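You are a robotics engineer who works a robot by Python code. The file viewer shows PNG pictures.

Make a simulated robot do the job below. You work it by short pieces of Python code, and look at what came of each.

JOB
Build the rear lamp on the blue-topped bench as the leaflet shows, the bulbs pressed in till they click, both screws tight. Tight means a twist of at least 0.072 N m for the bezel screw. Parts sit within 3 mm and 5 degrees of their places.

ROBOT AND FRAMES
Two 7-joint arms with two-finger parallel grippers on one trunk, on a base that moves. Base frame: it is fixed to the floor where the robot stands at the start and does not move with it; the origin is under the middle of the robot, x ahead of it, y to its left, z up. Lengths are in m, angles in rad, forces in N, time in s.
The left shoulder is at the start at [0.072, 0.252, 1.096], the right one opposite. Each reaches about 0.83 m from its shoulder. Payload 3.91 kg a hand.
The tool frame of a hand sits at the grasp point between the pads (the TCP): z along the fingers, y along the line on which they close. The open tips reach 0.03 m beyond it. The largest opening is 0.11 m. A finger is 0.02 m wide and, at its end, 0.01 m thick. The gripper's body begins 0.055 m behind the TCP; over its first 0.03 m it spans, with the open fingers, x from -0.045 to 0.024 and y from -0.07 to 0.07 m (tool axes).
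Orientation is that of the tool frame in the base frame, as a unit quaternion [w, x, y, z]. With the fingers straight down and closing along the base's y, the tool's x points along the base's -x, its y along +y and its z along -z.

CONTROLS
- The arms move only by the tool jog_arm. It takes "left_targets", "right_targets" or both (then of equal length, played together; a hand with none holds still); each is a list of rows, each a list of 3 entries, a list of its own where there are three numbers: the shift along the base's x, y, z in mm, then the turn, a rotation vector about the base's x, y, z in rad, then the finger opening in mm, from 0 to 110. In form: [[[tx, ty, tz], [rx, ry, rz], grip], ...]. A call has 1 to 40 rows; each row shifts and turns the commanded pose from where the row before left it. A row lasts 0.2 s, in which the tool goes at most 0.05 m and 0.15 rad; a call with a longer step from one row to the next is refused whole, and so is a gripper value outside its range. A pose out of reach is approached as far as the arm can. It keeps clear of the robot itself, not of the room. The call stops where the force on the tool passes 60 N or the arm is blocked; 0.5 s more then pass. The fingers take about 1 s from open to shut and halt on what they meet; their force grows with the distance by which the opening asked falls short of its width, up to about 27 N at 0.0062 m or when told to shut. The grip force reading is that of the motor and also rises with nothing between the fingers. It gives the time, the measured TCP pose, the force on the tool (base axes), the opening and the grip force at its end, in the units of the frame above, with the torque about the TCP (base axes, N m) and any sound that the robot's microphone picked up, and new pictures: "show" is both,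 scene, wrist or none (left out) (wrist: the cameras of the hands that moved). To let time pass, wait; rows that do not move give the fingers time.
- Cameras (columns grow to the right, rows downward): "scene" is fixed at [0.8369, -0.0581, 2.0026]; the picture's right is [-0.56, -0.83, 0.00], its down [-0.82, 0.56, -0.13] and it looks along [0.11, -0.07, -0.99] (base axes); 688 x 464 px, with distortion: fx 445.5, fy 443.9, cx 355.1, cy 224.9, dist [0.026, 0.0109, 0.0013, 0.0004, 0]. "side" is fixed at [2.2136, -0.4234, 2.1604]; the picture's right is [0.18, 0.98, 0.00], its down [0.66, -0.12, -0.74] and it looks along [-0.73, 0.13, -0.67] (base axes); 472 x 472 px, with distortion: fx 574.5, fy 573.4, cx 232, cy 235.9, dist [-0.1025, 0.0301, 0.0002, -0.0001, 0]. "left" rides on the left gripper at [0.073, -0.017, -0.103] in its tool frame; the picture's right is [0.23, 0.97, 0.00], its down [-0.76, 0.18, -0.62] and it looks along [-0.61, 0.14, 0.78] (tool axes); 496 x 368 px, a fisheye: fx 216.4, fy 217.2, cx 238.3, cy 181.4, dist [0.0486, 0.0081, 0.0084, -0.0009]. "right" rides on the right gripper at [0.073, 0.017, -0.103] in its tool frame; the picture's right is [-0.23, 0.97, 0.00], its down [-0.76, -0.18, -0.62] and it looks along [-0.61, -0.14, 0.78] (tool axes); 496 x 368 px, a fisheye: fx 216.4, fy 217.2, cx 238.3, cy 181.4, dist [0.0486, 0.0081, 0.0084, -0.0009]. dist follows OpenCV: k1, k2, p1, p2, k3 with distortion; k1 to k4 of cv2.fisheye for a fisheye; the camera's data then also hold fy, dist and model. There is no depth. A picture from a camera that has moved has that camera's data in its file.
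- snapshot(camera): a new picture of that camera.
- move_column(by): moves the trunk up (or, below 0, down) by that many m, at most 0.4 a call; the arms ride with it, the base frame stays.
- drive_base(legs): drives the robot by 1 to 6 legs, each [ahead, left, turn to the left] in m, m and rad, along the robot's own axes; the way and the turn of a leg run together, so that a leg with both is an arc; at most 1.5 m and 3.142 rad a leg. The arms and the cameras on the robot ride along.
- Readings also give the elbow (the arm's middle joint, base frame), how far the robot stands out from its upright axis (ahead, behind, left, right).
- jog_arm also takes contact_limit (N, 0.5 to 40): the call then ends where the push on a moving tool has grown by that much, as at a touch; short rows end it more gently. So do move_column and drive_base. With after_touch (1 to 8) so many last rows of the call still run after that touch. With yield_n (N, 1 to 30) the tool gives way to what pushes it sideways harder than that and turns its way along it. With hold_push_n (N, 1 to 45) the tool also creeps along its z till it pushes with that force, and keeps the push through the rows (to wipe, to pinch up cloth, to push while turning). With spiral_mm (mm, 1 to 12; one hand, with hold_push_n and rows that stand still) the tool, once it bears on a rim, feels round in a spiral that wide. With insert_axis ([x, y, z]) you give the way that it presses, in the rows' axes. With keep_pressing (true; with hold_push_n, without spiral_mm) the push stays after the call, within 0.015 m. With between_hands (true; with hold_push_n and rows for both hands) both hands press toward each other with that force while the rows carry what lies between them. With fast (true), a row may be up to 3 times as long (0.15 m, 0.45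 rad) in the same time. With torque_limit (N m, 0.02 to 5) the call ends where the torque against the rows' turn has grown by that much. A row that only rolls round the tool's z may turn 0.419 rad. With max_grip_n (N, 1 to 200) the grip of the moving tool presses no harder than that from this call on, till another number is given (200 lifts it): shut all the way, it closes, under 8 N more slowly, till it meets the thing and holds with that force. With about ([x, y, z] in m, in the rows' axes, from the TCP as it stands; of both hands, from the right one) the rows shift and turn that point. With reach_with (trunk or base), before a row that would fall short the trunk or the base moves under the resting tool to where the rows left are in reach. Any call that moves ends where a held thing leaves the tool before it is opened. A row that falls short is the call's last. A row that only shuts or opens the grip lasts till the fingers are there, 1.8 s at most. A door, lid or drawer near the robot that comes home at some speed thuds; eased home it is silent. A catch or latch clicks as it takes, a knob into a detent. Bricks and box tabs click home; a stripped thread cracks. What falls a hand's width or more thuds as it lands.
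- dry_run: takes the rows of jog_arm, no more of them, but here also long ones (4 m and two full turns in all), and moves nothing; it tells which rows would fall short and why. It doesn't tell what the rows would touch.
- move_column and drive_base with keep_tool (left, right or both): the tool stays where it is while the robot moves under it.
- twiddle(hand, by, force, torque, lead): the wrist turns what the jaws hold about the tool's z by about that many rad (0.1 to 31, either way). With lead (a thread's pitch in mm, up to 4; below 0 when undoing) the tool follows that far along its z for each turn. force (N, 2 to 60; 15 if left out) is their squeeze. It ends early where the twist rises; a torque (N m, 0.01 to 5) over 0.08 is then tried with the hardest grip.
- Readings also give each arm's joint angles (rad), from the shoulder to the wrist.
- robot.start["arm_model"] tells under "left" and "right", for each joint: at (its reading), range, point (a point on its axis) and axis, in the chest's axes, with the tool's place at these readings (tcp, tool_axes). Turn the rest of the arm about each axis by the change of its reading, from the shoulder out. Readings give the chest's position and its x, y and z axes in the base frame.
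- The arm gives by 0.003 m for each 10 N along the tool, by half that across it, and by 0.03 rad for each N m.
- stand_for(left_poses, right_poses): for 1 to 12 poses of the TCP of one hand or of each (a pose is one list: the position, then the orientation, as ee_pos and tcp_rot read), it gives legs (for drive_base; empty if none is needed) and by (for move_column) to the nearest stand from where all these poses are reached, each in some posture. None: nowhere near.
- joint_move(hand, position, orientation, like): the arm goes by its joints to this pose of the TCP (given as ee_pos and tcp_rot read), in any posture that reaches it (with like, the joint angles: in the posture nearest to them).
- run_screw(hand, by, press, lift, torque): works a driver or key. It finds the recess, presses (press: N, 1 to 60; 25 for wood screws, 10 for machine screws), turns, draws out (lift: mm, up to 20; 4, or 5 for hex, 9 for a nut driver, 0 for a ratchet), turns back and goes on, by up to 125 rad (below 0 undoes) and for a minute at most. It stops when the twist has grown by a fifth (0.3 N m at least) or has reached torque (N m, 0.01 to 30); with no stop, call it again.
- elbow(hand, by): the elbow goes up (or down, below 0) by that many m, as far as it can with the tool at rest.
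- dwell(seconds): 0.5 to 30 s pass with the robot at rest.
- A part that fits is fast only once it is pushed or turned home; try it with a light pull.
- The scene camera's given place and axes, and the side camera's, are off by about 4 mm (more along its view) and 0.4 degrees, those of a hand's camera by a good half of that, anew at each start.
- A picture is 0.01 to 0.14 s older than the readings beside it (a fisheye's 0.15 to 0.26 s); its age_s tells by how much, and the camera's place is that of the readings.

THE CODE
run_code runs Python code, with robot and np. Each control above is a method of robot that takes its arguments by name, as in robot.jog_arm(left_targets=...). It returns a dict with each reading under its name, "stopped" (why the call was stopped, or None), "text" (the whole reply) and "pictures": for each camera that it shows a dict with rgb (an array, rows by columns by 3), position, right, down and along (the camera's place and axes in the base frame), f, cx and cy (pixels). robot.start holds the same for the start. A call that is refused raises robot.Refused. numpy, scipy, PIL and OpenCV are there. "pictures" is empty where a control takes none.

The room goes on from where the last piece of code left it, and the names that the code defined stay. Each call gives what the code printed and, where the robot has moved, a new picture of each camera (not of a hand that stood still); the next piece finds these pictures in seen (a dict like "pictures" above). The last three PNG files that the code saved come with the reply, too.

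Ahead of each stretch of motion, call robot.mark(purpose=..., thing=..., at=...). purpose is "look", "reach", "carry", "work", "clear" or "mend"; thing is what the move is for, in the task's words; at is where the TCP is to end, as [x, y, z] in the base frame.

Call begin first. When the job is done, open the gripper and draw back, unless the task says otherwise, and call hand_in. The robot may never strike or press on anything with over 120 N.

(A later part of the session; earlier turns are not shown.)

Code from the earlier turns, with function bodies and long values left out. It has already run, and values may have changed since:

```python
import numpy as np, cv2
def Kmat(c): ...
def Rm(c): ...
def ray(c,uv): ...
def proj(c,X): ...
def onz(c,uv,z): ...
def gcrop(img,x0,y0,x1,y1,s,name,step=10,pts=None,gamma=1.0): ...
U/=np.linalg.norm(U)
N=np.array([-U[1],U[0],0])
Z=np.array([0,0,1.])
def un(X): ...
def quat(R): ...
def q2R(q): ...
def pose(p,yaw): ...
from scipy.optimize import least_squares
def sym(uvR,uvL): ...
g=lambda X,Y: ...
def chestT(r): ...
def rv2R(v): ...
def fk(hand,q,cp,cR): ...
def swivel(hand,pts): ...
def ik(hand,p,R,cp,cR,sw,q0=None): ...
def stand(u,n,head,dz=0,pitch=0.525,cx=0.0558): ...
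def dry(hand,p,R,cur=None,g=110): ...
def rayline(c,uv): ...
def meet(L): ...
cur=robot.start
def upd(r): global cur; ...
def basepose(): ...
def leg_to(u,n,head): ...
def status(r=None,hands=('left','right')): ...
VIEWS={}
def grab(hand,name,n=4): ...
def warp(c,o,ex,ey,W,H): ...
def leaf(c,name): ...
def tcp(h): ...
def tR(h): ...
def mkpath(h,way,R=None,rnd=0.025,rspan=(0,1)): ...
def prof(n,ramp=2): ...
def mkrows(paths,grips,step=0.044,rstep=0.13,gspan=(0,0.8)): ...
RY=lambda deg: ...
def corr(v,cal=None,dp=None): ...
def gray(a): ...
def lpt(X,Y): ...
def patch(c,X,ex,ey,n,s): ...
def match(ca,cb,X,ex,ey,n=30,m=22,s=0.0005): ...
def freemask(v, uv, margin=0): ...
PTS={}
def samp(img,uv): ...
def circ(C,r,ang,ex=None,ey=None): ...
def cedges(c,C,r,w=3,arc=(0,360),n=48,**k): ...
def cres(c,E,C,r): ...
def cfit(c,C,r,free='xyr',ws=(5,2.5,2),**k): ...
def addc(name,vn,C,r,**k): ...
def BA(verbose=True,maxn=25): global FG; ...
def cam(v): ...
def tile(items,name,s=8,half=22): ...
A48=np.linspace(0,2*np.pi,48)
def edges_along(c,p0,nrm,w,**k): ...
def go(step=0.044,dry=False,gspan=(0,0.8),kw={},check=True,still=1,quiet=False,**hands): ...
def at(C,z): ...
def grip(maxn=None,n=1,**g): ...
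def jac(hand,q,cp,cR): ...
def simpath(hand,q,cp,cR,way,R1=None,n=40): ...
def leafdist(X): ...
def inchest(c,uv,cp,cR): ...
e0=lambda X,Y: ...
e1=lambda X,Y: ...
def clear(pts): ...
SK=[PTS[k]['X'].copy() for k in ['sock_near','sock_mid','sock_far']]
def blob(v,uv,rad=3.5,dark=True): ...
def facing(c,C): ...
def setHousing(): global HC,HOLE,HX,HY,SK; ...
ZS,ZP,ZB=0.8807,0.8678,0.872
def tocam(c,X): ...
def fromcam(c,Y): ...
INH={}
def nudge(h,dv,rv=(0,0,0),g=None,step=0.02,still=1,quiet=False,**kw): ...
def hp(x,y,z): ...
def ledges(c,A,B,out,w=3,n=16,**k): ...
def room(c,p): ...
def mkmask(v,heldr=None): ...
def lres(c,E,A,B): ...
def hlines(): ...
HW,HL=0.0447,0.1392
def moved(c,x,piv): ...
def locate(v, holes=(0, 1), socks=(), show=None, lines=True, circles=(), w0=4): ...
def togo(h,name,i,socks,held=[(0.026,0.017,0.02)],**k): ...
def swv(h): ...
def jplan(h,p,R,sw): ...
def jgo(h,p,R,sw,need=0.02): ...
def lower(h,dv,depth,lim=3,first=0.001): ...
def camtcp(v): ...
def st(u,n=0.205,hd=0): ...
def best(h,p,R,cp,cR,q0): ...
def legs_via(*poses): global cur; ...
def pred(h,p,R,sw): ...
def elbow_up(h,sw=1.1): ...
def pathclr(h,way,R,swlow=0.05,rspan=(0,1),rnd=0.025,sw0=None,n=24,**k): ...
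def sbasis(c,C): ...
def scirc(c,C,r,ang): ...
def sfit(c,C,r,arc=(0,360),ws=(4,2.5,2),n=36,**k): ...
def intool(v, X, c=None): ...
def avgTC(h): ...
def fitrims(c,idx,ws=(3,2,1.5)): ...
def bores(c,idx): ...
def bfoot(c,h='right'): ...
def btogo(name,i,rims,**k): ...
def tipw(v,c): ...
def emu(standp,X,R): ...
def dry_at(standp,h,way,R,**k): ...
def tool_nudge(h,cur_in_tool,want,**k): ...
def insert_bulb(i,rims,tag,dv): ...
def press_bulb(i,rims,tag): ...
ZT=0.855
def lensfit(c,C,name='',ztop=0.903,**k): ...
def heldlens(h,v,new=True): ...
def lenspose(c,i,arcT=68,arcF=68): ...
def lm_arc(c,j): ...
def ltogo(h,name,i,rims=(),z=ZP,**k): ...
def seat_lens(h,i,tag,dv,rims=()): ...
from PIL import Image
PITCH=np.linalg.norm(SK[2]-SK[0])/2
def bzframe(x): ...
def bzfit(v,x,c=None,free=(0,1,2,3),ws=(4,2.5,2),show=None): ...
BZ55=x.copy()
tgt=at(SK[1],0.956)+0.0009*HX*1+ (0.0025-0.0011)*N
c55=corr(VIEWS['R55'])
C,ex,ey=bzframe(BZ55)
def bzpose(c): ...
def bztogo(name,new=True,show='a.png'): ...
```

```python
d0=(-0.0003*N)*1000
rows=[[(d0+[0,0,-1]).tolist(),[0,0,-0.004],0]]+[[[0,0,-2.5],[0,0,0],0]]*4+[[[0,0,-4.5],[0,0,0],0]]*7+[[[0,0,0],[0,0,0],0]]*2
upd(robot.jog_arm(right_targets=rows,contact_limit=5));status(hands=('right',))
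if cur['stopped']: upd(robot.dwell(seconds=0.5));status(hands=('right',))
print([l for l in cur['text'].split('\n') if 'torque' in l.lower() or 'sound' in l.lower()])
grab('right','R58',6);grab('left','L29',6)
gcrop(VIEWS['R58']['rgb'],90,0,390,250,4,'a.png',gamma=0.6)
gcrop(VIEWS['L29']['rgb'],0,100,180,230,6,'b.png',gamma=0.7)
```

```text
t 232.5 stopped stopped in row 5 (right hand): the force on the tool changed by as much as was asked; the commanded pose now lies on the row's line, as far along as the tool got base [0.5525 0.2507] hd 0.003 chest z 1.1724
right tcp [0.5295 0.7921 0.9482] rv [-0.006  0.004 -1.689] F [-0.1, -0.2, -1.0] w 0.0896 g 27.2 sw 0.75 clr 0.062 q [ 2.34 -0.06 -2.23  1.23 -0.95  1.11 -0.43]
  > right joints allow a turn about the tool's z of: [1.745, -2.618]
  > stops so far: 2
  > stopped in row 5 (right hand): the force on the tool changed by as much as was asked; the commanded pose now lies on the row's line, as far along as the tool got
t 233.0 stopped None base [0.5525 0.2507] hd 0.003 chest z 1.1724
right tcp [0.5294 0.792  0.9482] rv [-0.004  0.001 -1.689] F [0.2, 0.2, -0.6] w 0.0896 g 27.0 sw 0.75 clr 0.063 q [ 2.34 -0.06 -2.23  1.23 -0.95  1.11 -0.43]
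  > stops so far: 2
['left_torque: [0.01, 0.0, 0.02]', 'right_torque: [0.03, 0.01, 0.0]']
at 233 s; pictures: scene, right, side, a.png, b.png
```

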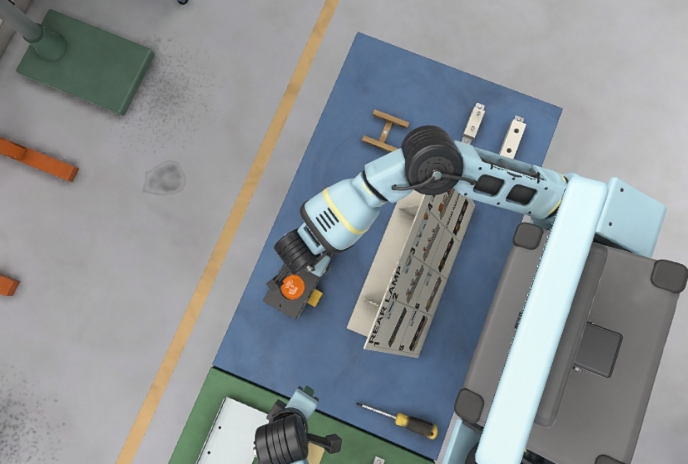

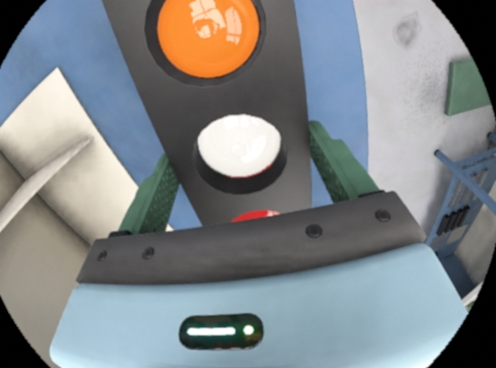

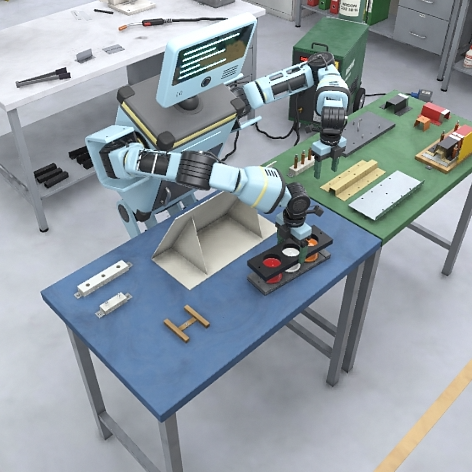

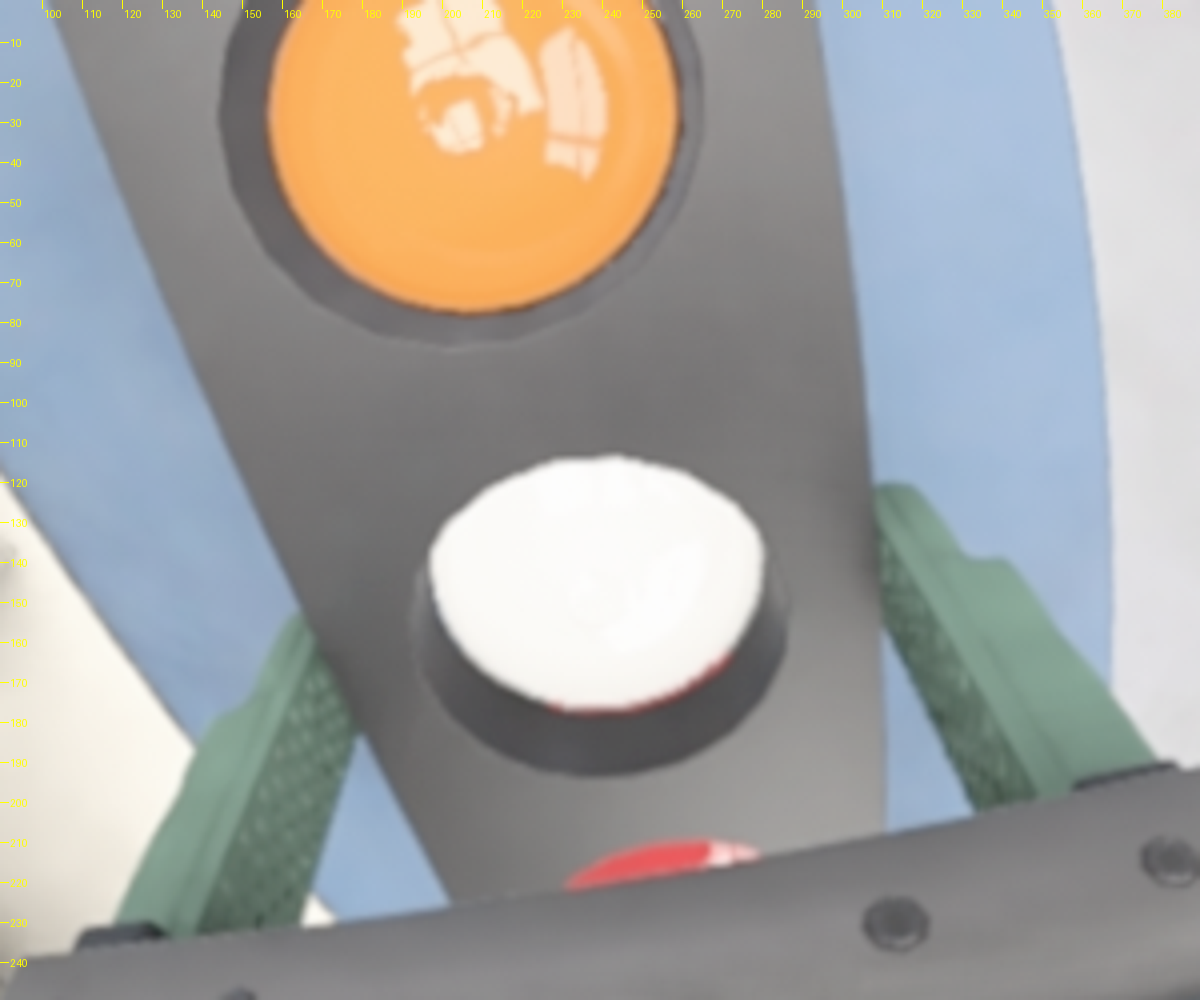

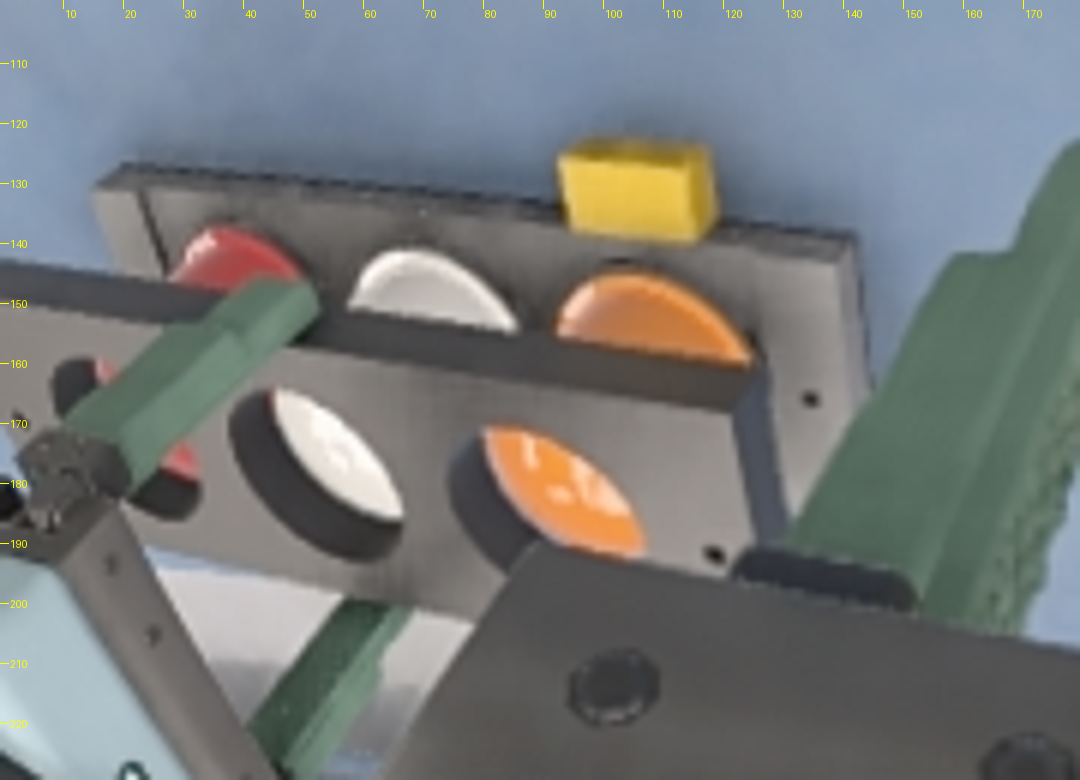

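```python
def bzgap(name,show='a.png',dz=-0.0005):
    mkmask(name);c=corr(VIEWS[name]);C,ex,ey=bzpose(c);ez=np.cross(ex,ey)
    x=bzfit(name,[*un(C),np.arctan2(ex@N,ex@U),0.0294,0.0446,0.0191],ws=(2.5,2))
    print('held',un(C),np.arctan2(ex@N,ex@U).round(4),'normal',un(ez))
    pts=[]
    for i in (0,1):
        W=C+(i-1)*PITCH*ex-0.0191*ez
        a=facing(c,SK[i]);arc=(-115,115) if i==0 else (a+100,a+260)
        Cl,r,E,q=cfit(c,W+dz*Z,0.0287,free='xyr' if i==0 else 'xy',ws=(3,2),arc=arc,chan=[1,0,0] if i==0 else [0,1,0],sign=-1,mode='in');pts.append(E)
        print('lens',i,'minus window',un(Cl-W)*1e3,round(r,4),q)
    return c
c=bzgap('R58')
C,ex,ey=bzpose(c);ez=np.cross(ex,ey)
ims=[]
for k in (-1,0):
    W=C+k*PITCH*ex-0.0191*ez;s=0.00012
    im=warp(c,W-0.036*ex+0.036*ey,ex*s,-ey*s,600,600);im=(255*(im/255.)**0.6).astype(np.uint8).copy()
    for a in A48: cv2.circle(im,(int(300+0.0294/s*np.cos(a)),int(300+0.0294/s*np.sin(a))),1,(255,0,255),-1)
    ims.append(im)
Image.fromarray(np.hstack(ims)).save('a.png')
```

```text
R58 [ 0.5297  0.7944  0.9355 -0.1182  0.0294  0.0446  0.0191] [(28, 0.39), (44, 0.2), (15, 0.21), (22, 0.08)]
held [0.5298 0.7944 0.9353] -0.1213 normal [0.0074 0.0049 1.    ]
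lens 0 minus window [-0.4428 -0.7683 -0.5   ] 0.0289 (45, 45, 0.12)
lens 1 minus window [-0.2388 -0.6392 -0.5   ] 0.0287 (48, 48, 0.22)
at 233 s; pictures: a.png
```

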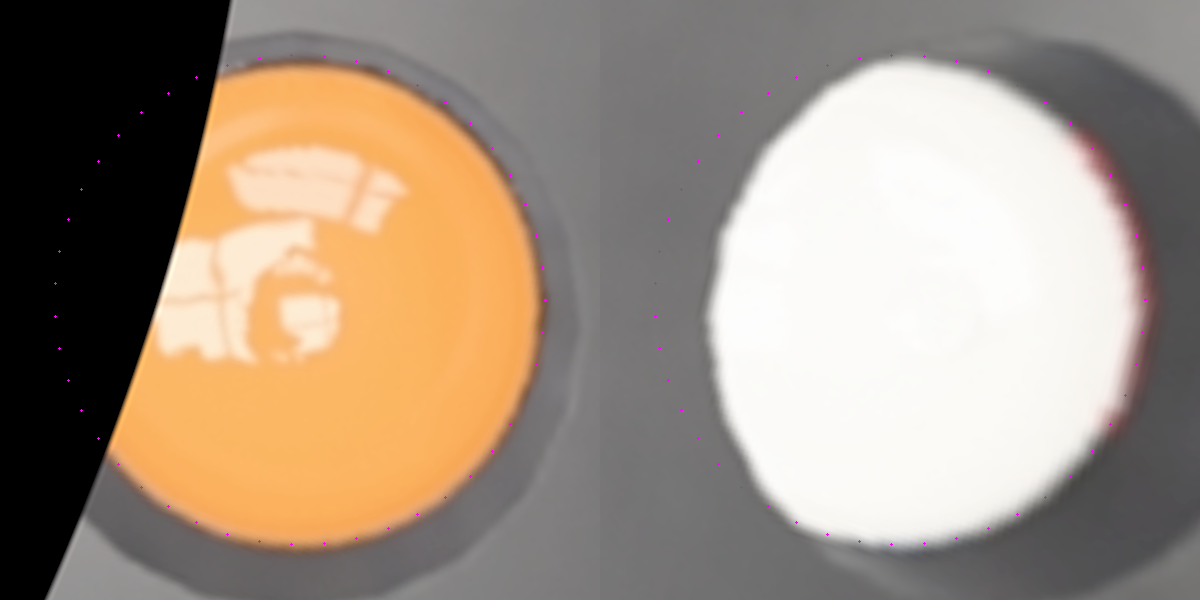

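```python
d0=(-0.0004*U-0.0009*N)*1000
rows=[[(d0+[0,0,0.3]).tolist(),[0,0,0],0],[[0,0,0],[0,0,0],0]]+[[[0,0,-1.5],[0,0,0],0]]*4+[[[0,0,-4.5],[0,0,0],0]]*7+[[[0,0,0],[0,0,0],0]]*2
upd(robot.jog_arm(right_targets=rows,contact_limit=6));status(hands=('right',))
print([l for l in cur['text'].split('\n') if 'torque' in l.lower() or 'sound' in l.lower()])
if cur['stopped']: upd(robot.dwell(seconds=0.5));status(hands=('right',))
print([l for l in cur['text'].split('\n') if 'torque' in l.lower() or 'sound' in l.lower()])
grab('right','R59',6);grab('left','L30',6)
gcrop(VIEWS['R59']['rgb'],90,0,390,250,4,'a.png',gamma=0.6)
gcrop(VIEWS['L30']['rgb'],0,100,180,230,6,'b.png',gamma=0.7)
```

```text
t 236.2 stopped None base [0.5525 0.2507] hd 0.003 chest z 1.1736
right tcp [0.5298 0.7914 0.9101] rv [-0.003 -0.002 -1.691] F [-0.1, 0.1, -1.2] w 0.0896 g 26.6 sw 0.69 clr 0.043 q [ 2.24 -0.06 -2.21  1.21 -1.04  1.08 -0.4 ]
  > right joints allow a turn about the tool's z of: [2.094, -2.618]
  > stops so far: 2
['left_torque: [0.0, 0.0, 0.01]', 'right_torque: [0.03, 0.0, -0.02]']
['left_torque: [0.0, 0.0, 0.01]', 'right_torque: [0.03, 0.0, -0.02]']
at 236 s; pictures: scene, right, side, a.png, b.png
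```

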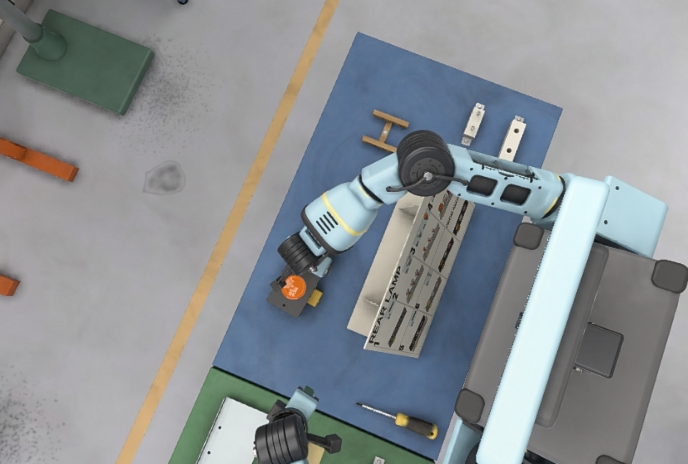

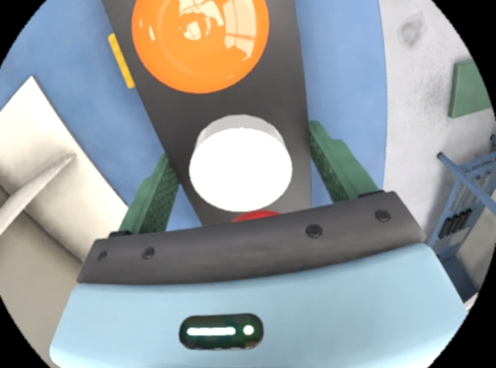

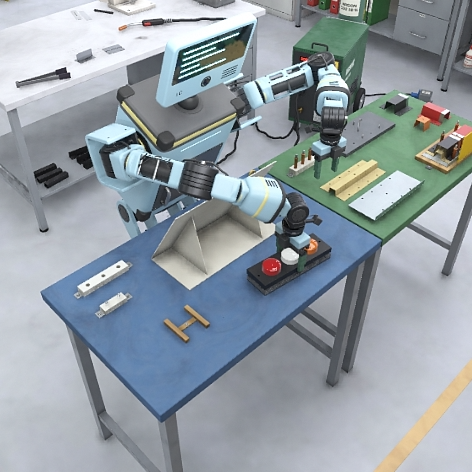

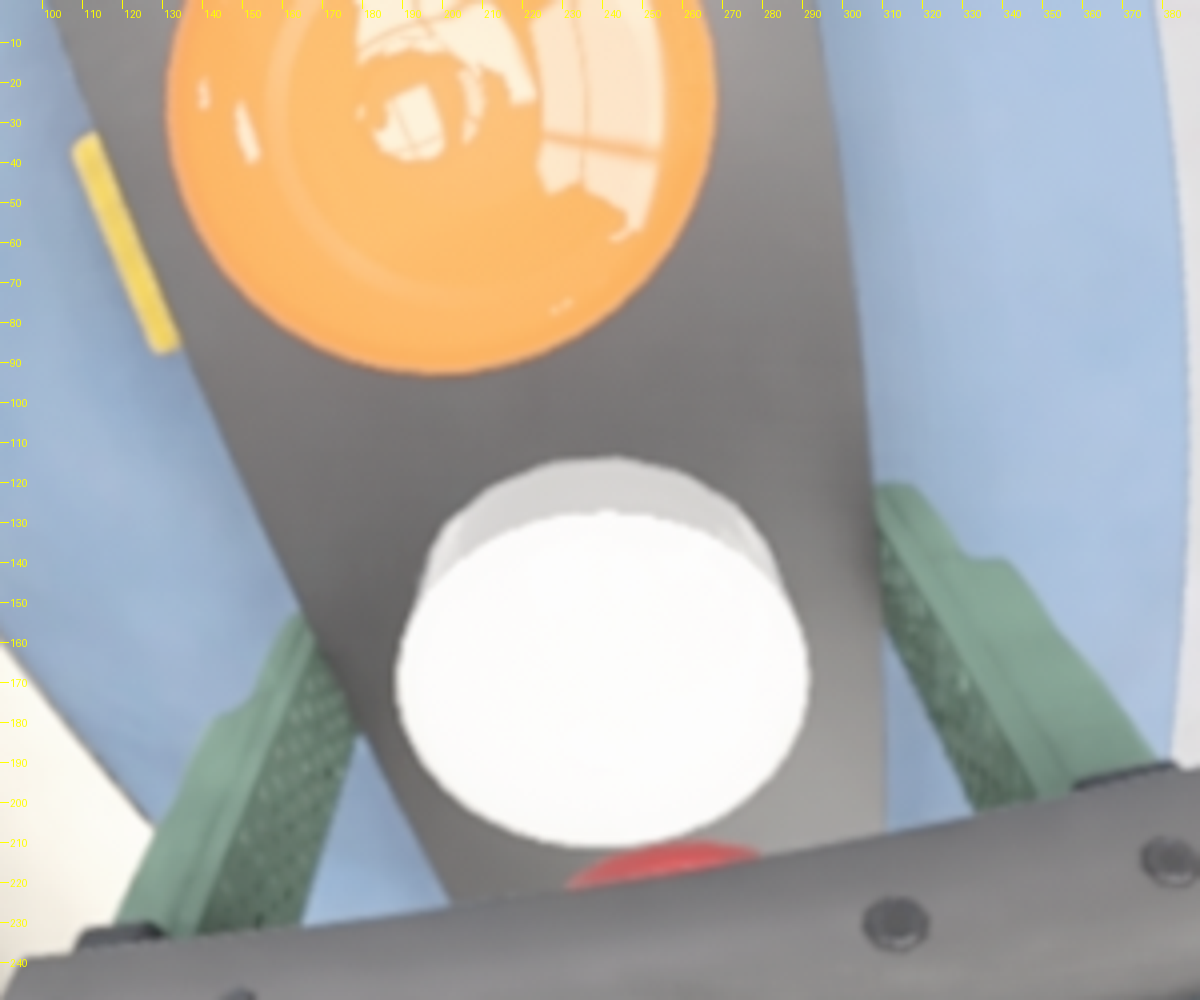

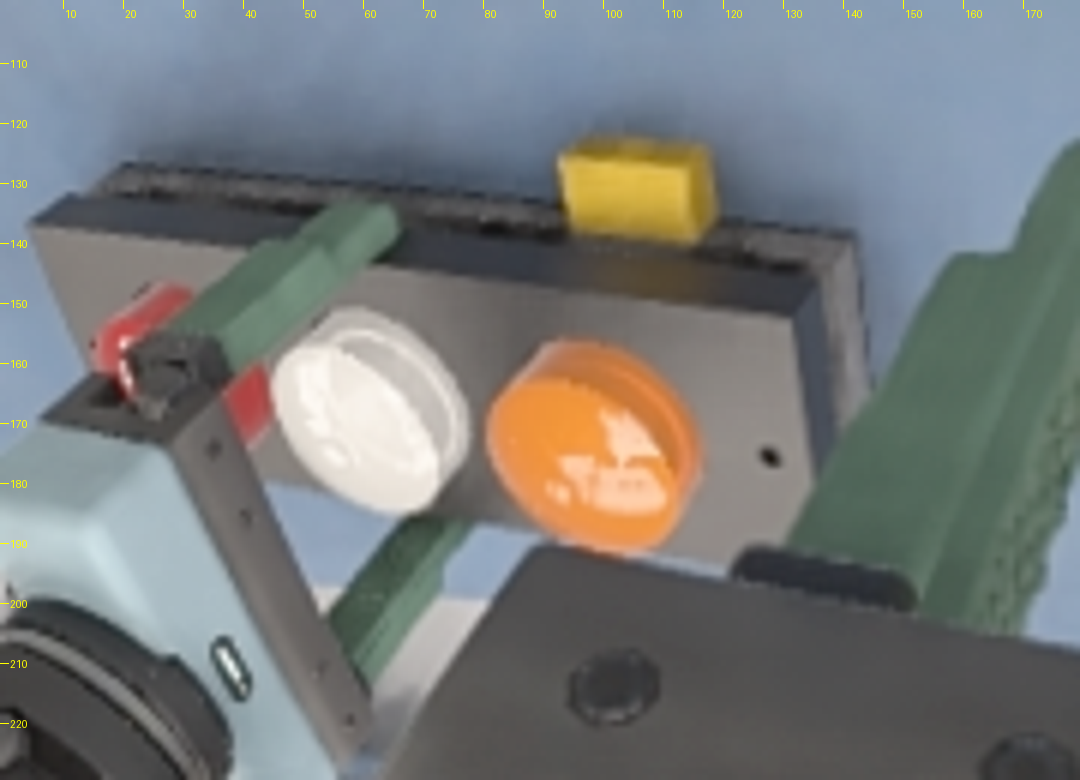

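```python
mkmask('L27');c27=locate('L27',holes=(0,),show=None,w0=3)
gcrop(VIEWS['L27']['rgb'],0,100,180,230,6,'a.png',gamma=0.7,pts=proj(c27,np.array([hp(s*HL,t*HW,z) for s in(1,-1) for t in(1,-1) for z in(ZB,ZT)]+list(HOLE))))
def regist(va,vb,boxes):
    A=gray(VIEWS[va]['rgb']).astype(np.float32);B=gray(VIEWS[vb]['rgb']).astype(np.float32);out=[]
    for x0,y0,x1,y1 in boxes:
        W=np.float32([[1,0,x0],[0,1,y0]]);cc,W=cv2.findTransformECC(A[y0:y1,x0:x1].copy(),B,W,cv2.MOTION_TRANSLATION,(3,100,1e-6),None,1)
        out.append([W[0,2]-x0,W[1,2]-y0,cc])
    return np.array(out).round(2)
bx=[(86,117,126,134),(95,50,130,80),(300,128,440,160),(320,25,460,130)]
for v in('L28','L29','L30'): print(v,regist('L27',v,bx).tolist())
```

```text
L27 hand is off its reading by [-2.89 -1.84  0.05] [-0.   0.1  0.4] med res 0.23 n 59
L28 [[0.12, 0.03, 0.99], [0.12, -0.03, 1.0], [0.24, 0.05, 1.0], [0.26, -0.04, 1.0]]
L29 [[-0.08, 0.13, 0.99], [0.01, 0.05, 1.0], [0.16, 0.15, 1.0], [0.24, 0.05, 1.0]]
L30 [[-0.12, -0.1, 0.97], [-0.03, -0.08, 1.0], [0.23, 0.05, 1.0], [0.28, -0.06, 1.0]]
at 236 s; pictures: a.png
```

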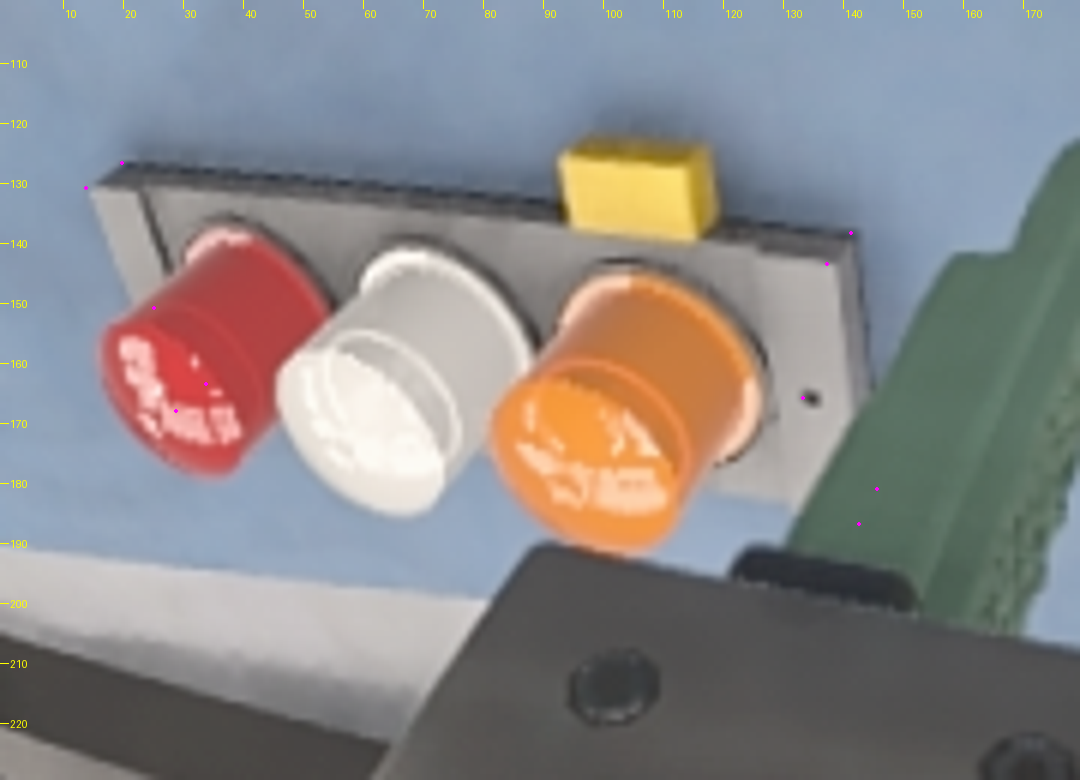

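```python
VIEWS['L27'].pop('mask',None)
def refine_left(v):
    c0=corr(VIEWS[v]);c0.pop('mask',None);piv=VIEWS[v]['tcp'];x=np.zeros(6)
    for w in (3,2,1.5):
        c=moved(c0,x,piv);F=[('p',HOLE[0],blob(v,[134.7,165.8],2.5))]
        for A_,B_,o,n,k in [(hp(-0.05,-HW,ZP),hp(0.11,-HW,ZP),-HY,30,dict(chan=[1/3]*3,sign=-1,mode='in')),(hp(-HL,-0.04,ZB),hp(-HL,0.005,ZB),-HX,10,dict(chan=[1/3]*3,sign=-1,mode='in')),(hp(HL,-0.04,ZB),hp(HL,-0.005,ZB),HX,10,dict(chan=[1,0,-1],sign=-1,mode='max',thr=2)),(hp(-0.135,HW,ZB),hp(-0.118,HW,ZB),HY,6,dict(chan=[1,0,-1],sign=-1,mode='max',thr=2))]:
            E=ledges(c,A_,B_,o,w,n,**k)
            if len(E)>2: F.append(('l',(A_,B_),E))
        def f(x):
            c=moved(c0,x,piv);return np.concatenate([(proj(c,X)-o)*3 if t=='p' else lres(c,o,*X) for t,X,o in F])
        x=least_squares(lambda x:np.r_[f(x),x/np.r_[.004,.004,.002,.004,.004,.004]*0.7],x,loss='soft_l1',f_scale=0.4,x_scale=1e-3).x
    print((un(x[:3])*1e3).round(2),(x[3:]*1e3).round(1),np.median(np.abs(f(x))).round(2),f(x)[:2]/3,[len(o) for t,X,o in F])
    return moved(c0,x,piv),F
print(un(hp(0,HW,0))-un(hp(0,0,0)))
c27,F=refine_left('L27')
gcrop(VIEWS['L27']['rgb'],0,100,180,230,6,'a.png',gamma=0.7,pts=np.vstack([np.atleast_2d(o) for t,X,o in F]))
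def bzleft(v,ztop,guess,show='b.png'):
    c=dict(c27);c['rgb']=VIEWS[v]['rgb'];c.pop('mask',None)
    pb=blob(v,guess,2.5);Xb=onz(c,pb,ztop);Xh=onz(c,blob('L27',[134.7,165.8],2.5),ZB)
    d=Xb-Xh;print('hole: bezel minus housing (along, across) mm',np.round([d@HX*1e3,d@HY*1e3],2),pb)
    pts=[pb]
    for nm,A_,B_,o,n,k in [('front top',hp(-0.13,-HW,ztop),hp(0.13,-HW,ztop),-HY,60,dict(chan=[1/3]*3,sign=-1,mode='max')),('end top',hp(-HL,-0.04,ztop),hp(-HL,0.01,ztop),-HX,14,dict(chan=[1/3]*3,sign=-1,mode='max')),('far end',hp(HL,-0.04,ztop),hp(HL,-0.005,ztop),HX,10,dict(chan=[1,0,-1],sign=-1,mode='max',thr=2))]:
        E=ledges(c,A_,B_,o,2.5,n,**k);X=onz(c,E,ztop)-HC;a=X@HX;b=X@HY;pts.append(E)
        if nm=='front top':
            ok=(a<0.0)|(a>0.075);s=least_squares(lambda p:(p[0]+p[1]*a[ok]-b[ok]-HW)*1e3,[0,0],loss='cauchy',f_scale=0.3).x;print(nm,'across at near/far hole mm',((s[0]+s[1]*np.array([-.127,.127]))*1e3).round(2))
        else: print(nm,'along mm',(np.median(a-np.sign(a)*HL)*1e3).round(2))
    gcrop(VIEWS[v]['rgb'],0,100,180,230,6,show,gamma=0.7,pts=np.vstack(pts))
bzleft('L30',0.8979,[128,175.5])
```

```text
[0.0052 0.0444 0.    ]
[ 0.48 -1.06 -0.77] [ 1.1  1.1 -0.3] 0.04 [-0.0131  0.0114] [2, 30, 10, 10]
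hole: bezel minus housing (along, across) mm [1.99 1.26] [127.9156 175.7724]
front top across at near/far hole mm [ 1.11 -1.34]
end top along mm 2.06
far end along mm 2.41
at 236 s; pictures: a.png, b.png
```

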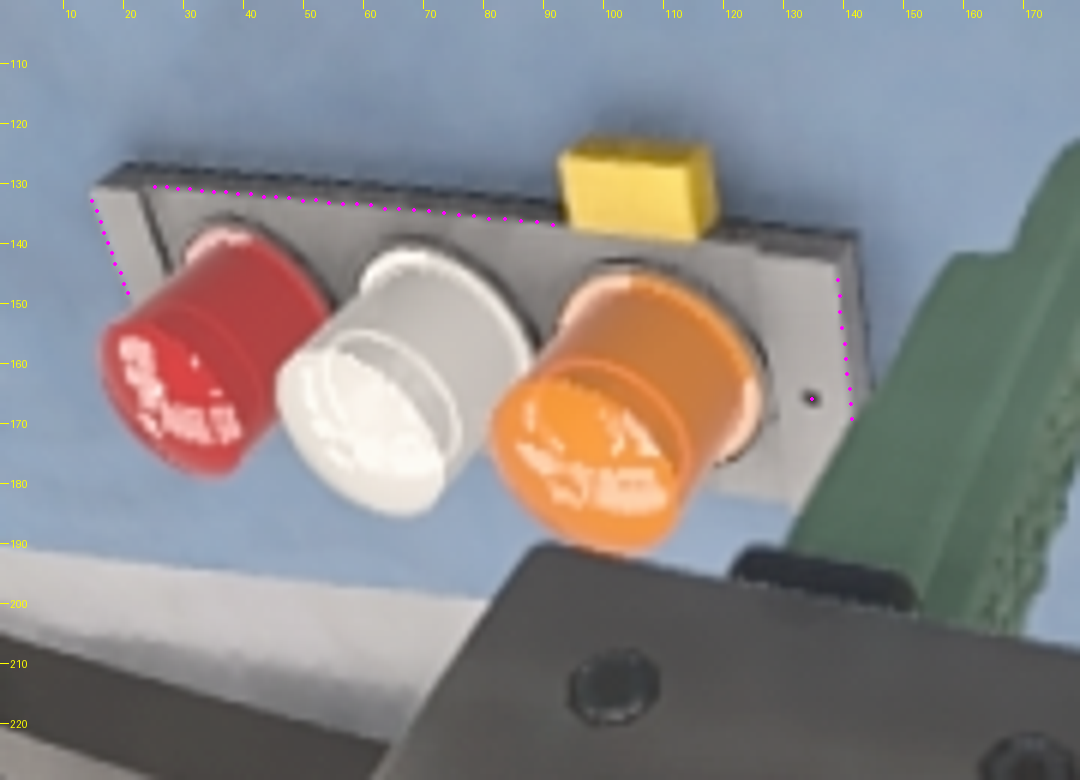

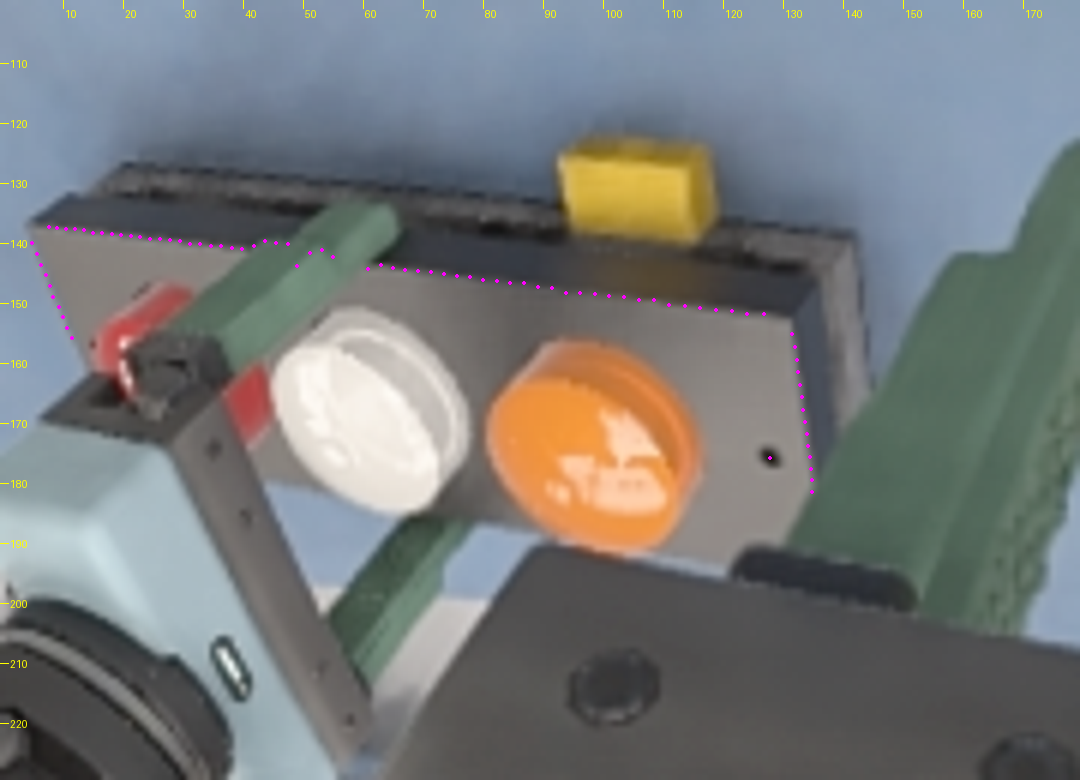

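```python
d0=(-0.0008*HX+0.0003*HY)*1000
rows=[[(d0+[0,0,-2.5]).tolist(),[0,0,0.005],0],[[0,0,-2.5],[0,0,0],0]]+[[[0,0,-1.0],[0,0,0],0]]*3+[[[0,0,0],[0,0,0],0]]*2
upd(robot.jog_arm(right_targets=rows,contact_limit=7));status(hands=('right',))
if cur['stopped']: upd(robot.dwell(seconds=0.5));status(hands=('right',))
print([l for l in cur['text'].split('\n') if 'torque' in l.lower() or 'sound' in l.lower()])
grab('right','R60',6);grab('left','L31',8);print(regist('L27','L31',bx).tolist())
bzleft('L31',0.8911,[130,173.5])
```

```text
t 237.8 stopped None base [0.5525 0.2507] hd 0.003 chest z 1.1737
right tcp [0.5297 0.7919 0.9035] rv [ 0.004 -0.003 -1.682] F [-0.6, 0.7, -0.2] w 0.0896 g 26.5 sw 0.69 clr 0.038 q [ 2.22 -0.07 -2.22  1.2  -1.05  1.08 -0.4 ]
  > right joints allow a turn about the tool's z of: [2.094, -2.618]
  > stops so far: 2
['left_torque: [0.0, 0.01, 0.03]', 'right_torque: [-0.17, -0.15, -0.03]']
[[-0.16, 0.03, 0.97], [-0.14, 0.16, 1.0], [0.16, 0.25, 1.0], [0.17, 0.16, 1.0]]
hole: bezel minus housing (along, across) mm [ 0.33 -0.51] [130.2945 172.4701]
front top across at near/far hole mm [-0.48 -0.03]
end top along mm 0.55
far end along mm 1.87
at 238 s; pictures: scene, right, side, b.png
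```

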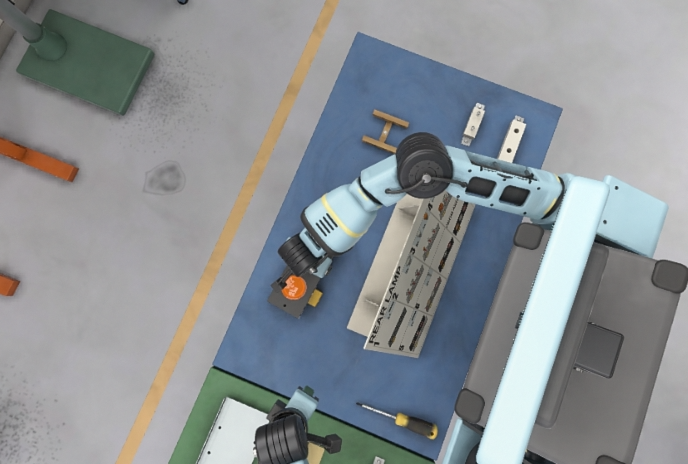

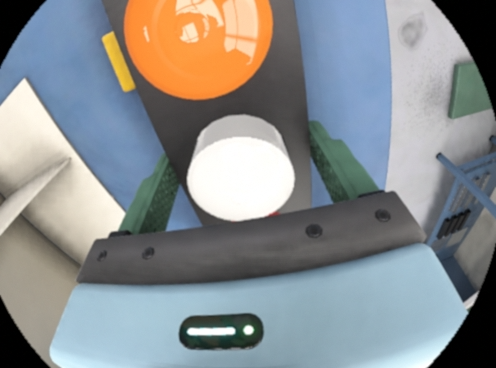

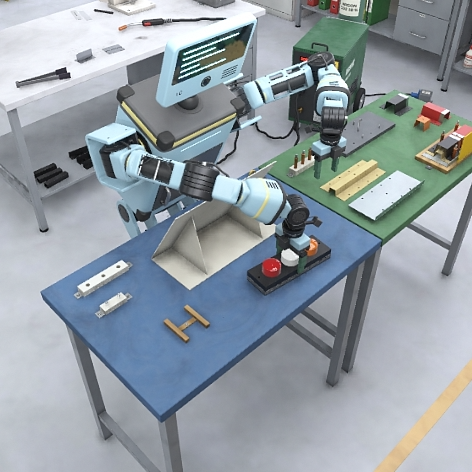

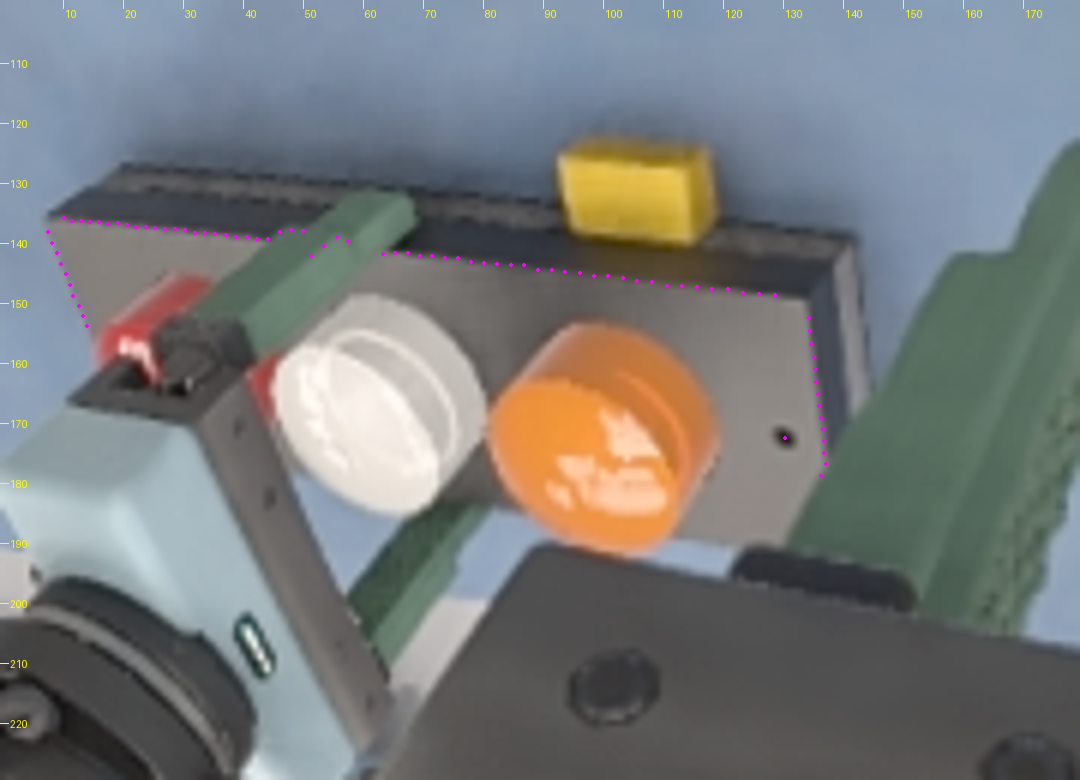

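```python
def cview(v):
    c=dict(c27);c['rgb']=VIEWS[v]['rgb'];c.pop('mask',None);return c
def zon(c,E,P0,nrm):
    d=np.atleast_2d(ray(c,E));t=((P0-c['position'])@nrm)/(d@nrm);return c['position']+t[:,None]*d
g3=[1/3]*3
for v,zt in (('L28',0.9435),('L29',0.9355),('L30',0.899),('L31',0.8915)):
    c=cview(v);out=[]
    for z,sg in((zt,-1),(zt-0.0195,1)):
        E=ledges(c,hp(-HL,-0.04,z),hp(-HL,0.0,z),-Z,2.2,14,chan=g3,sign=sg,mode='max',thr=2)
        out.append(np.median(zon(c,E,hp(-HL,0,0),HX)[:,2]))
    for z,sg in((zt,-1),(zt-0.0195,1)):
        E=ledges(c,hp(-0.135,-HW,z),hp(-0.11,-HW,z),-Z,2.2,14,chan=g3,sign=sg,mode='max',thr=2)
        out.append(np.median(zon(c,E,hp(0,-HW,0),HY)[:,2]) if len(E) else np.nan)
    print(v,np.round(out,4),'thick end',round(out[0]-out[1],4),'front',round(out[2]-out[3],4))
c=cview('L27')
E=ledges(c,hp(-HL,-0.04,ZB),hp(-HL,0.0,ZB),-Z,2.2,14,chan=g3,sign=-1,mode='max',thr=2);print(np.median(zon(c,E,hp(-HL,0,0),HX)[:,2]))
E=ledges(c,hp(-0.135,-HW,ZB),hp(-0.118,-HW,ZB),-Z,2.2,14,chan=g3,sign=-1,mode='max',thr=2);print(np.median(zon(c,E,hp(0,-HW,0),HY)[:,2]))
ims=[]
for v in('L27','L31'):
    gcrop(VIEWS[v]['rgb'],105,130,155,185,12,'t.png',gamma=0.6);ims.append(np.array(Image.open('t.png')))
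Image.fromarray(np.hstack(ims)).save('a.png')
```

```text
L28 [0.9464 0.9269 0.9417 0.9221] thick end 0.0194 front 0.0197
L29 [0.9383 0.9186 0.9383 0.9189] thick end 0.0197 front 0.0194
L30 [0.9018 0.8816 0.8993 0.875 ] thick end 0.0202 front 0.0244
L31 [0.8921 0.873  0.8904 0.8708] thick end 0.0191 front 0.0196
0.8718828673380916
0.8716373663749377
at 238 s; pictures: t.png, a.png
```

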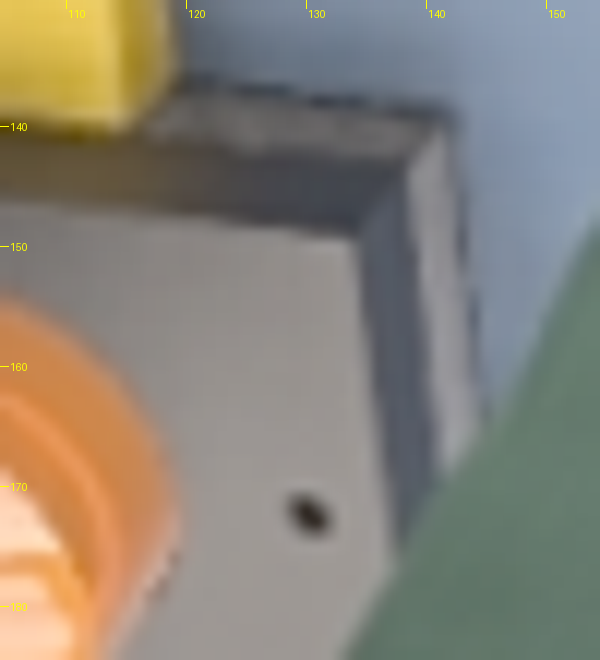

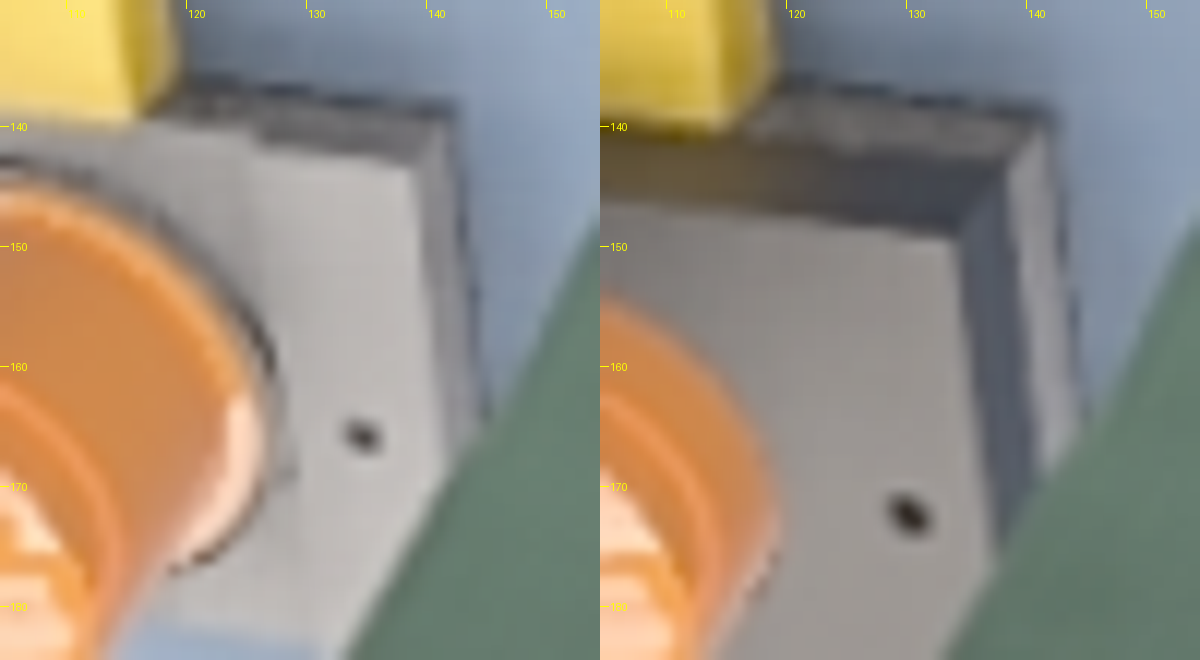

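```python
d0=(-0.0003*HX+0.0007*HY)*1000
rows=[[(d0+[0,0,0]).tolist(),[0,0,0],0],[[0,0,-0.7],[0,0,0],0]]+[[[0,0,0],[0,0,0],0]]*3
upd(robot.jog_arm(right_targets=rows));status(hands=('right',))
print([l for l in cur['text'].split('\n') if 'torque' in l.lower() or 'sound' in l.lower()])
grab('right','R61',6);grab('left','L32',8);print(regist('L27','L32',bx).tolist())
bzleft('L32',0.8915,[130,173.5])
```

```text
t 238.9 stopped None base [0.5525 0.2507] hd 0.003 chest z 1.1737
right tcp [0.5287 0.792  0.9033] rv [ 0.006 -0.002 -1.685] F [-0.4, -0.1, 2.0] w 0.0896 g 26.1 sw 0.69 clr 0.038 q [ 2.22 -0.07 -2.22  1.2  -1.06  1.08 -0.4 ]
  > right joints allow a turn about the tool's z of: [2.094, -2.618]
  > stops so far: 2
['left_torque: [0.02, 0.0, 0.03]', 'right_torque: [-0.16, -0.23, -0.02]']
[[-0.05, 0.19, 0.97], [-0.07, 0.22, 1.0], [0.13, 0.29, 1.0], [0.18, 0.23, 1.0]]
hole: bezel minus housing (along, across) mm [-0.06 -0.2 ] [130.4426 172.8042]
front top across at near/far hole mm [-0.05  0.47]
end top along mm 0.18
far end along mm 1.28
at 239 s; pictures: scene, side, b.png
```

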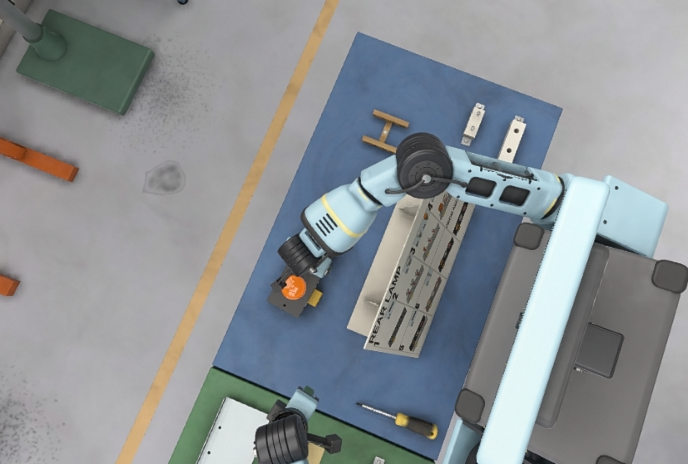

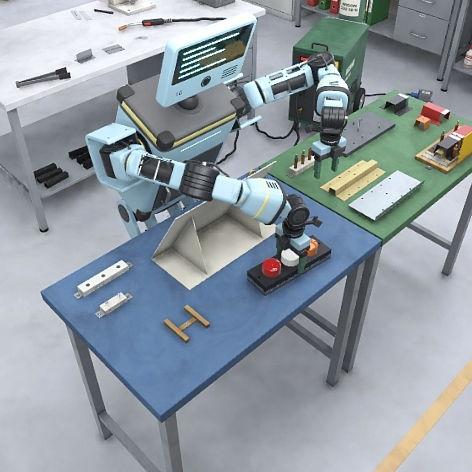

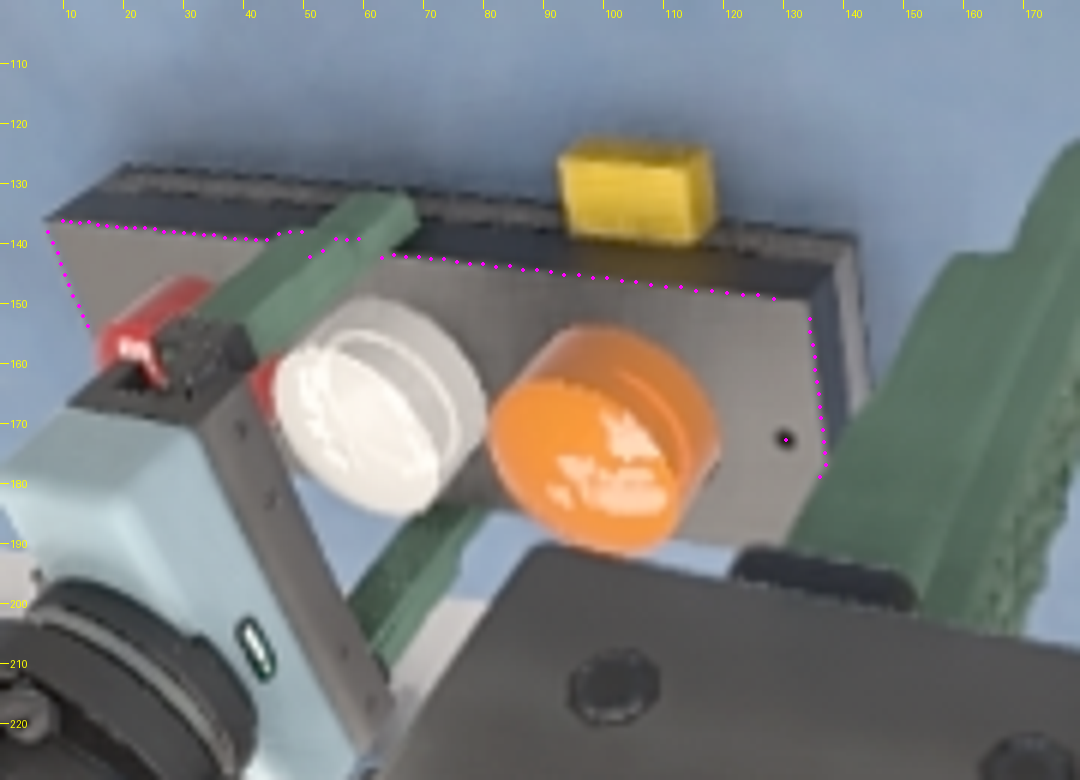

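```python
robot.mark(purpose='clear',thing='bezel',at=tcp('right').tolist())
grip(n=2,right=102)
grab('left','L33',8);print(regist('L27','L33',bx).tolist())
bzleft('L33',0.8915,[130,173.5],show='c.png')
ims=[]
for v in ('R23','R24','R47','R48'):
    c=corr(VIEWS[v]);p=proj(c,(PTS['screw1']+PTS['screw2'])/2);print(v,p,un(c['position']),np.linalg.norm(c['position']-PTS['screw1']))
    x0,y0=int(max(0,p[0]-36)),int(max(0,p[1]-30));gcrop(VIEWS[v]['rgb'],x0,y0,x0+72,y0+60,9,'t.png',gamma=1.0);a=np.array(Image.open('t.png'));ims.append(a)
Image.fromarray(np.vstack([np.hstack(ims[:2]),np.hstack(ims[2:])])).save('a.png')
print(list(VIEWS.keys()))
```

```text
t 239.7 stopped None base [0.5525 0.2507] hd 0.003 chest z 1.1736
right tcp [0.5292 0.7927 0.9018] rv [-0.005 -0.001 -1.684] F [-0.2, -0.4, 0.2] w 0.1027 g 0.1 sw 0.69 clr 0.037 q [ 2.22 -0.06 -2.22  1.2  -1.05  1.08 -0.41]
  > right joints allow a turn about the tool's z of: [2.094, -2.618]
  > stops so far: 2
[[-0.16, 0.02, 0.98], [-0.0, 0.08, 1.0], [0.22, 0.17, 1.0], [0.26, 0.06, 1.0]]
hole: bezel minus housing (along, across) mm [-0.17 -0.44] [130.4874 172.6969]
front top across at near/far hole mm [-0.25  0.16]
end top along mm 0.13
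far end along mm 1.24
Traceback (most recent call last):
  File "code120", line 7, in <module>
    c=corr(VIEWS[v]);p=proj(c,(PTS['screw1']+PTS['screw2'])/2);print(v,p,un(c['position']),np.linalg.norm(c['position']-PTS['screw1']))
                               ~~~~~~~~~~~~~^~~~~~~~~~~~~~
TypeError: unsupported operand type(s) for +: 'dict' and 'dict'
at 240 s; pictures: scene, right, side, c.png
```

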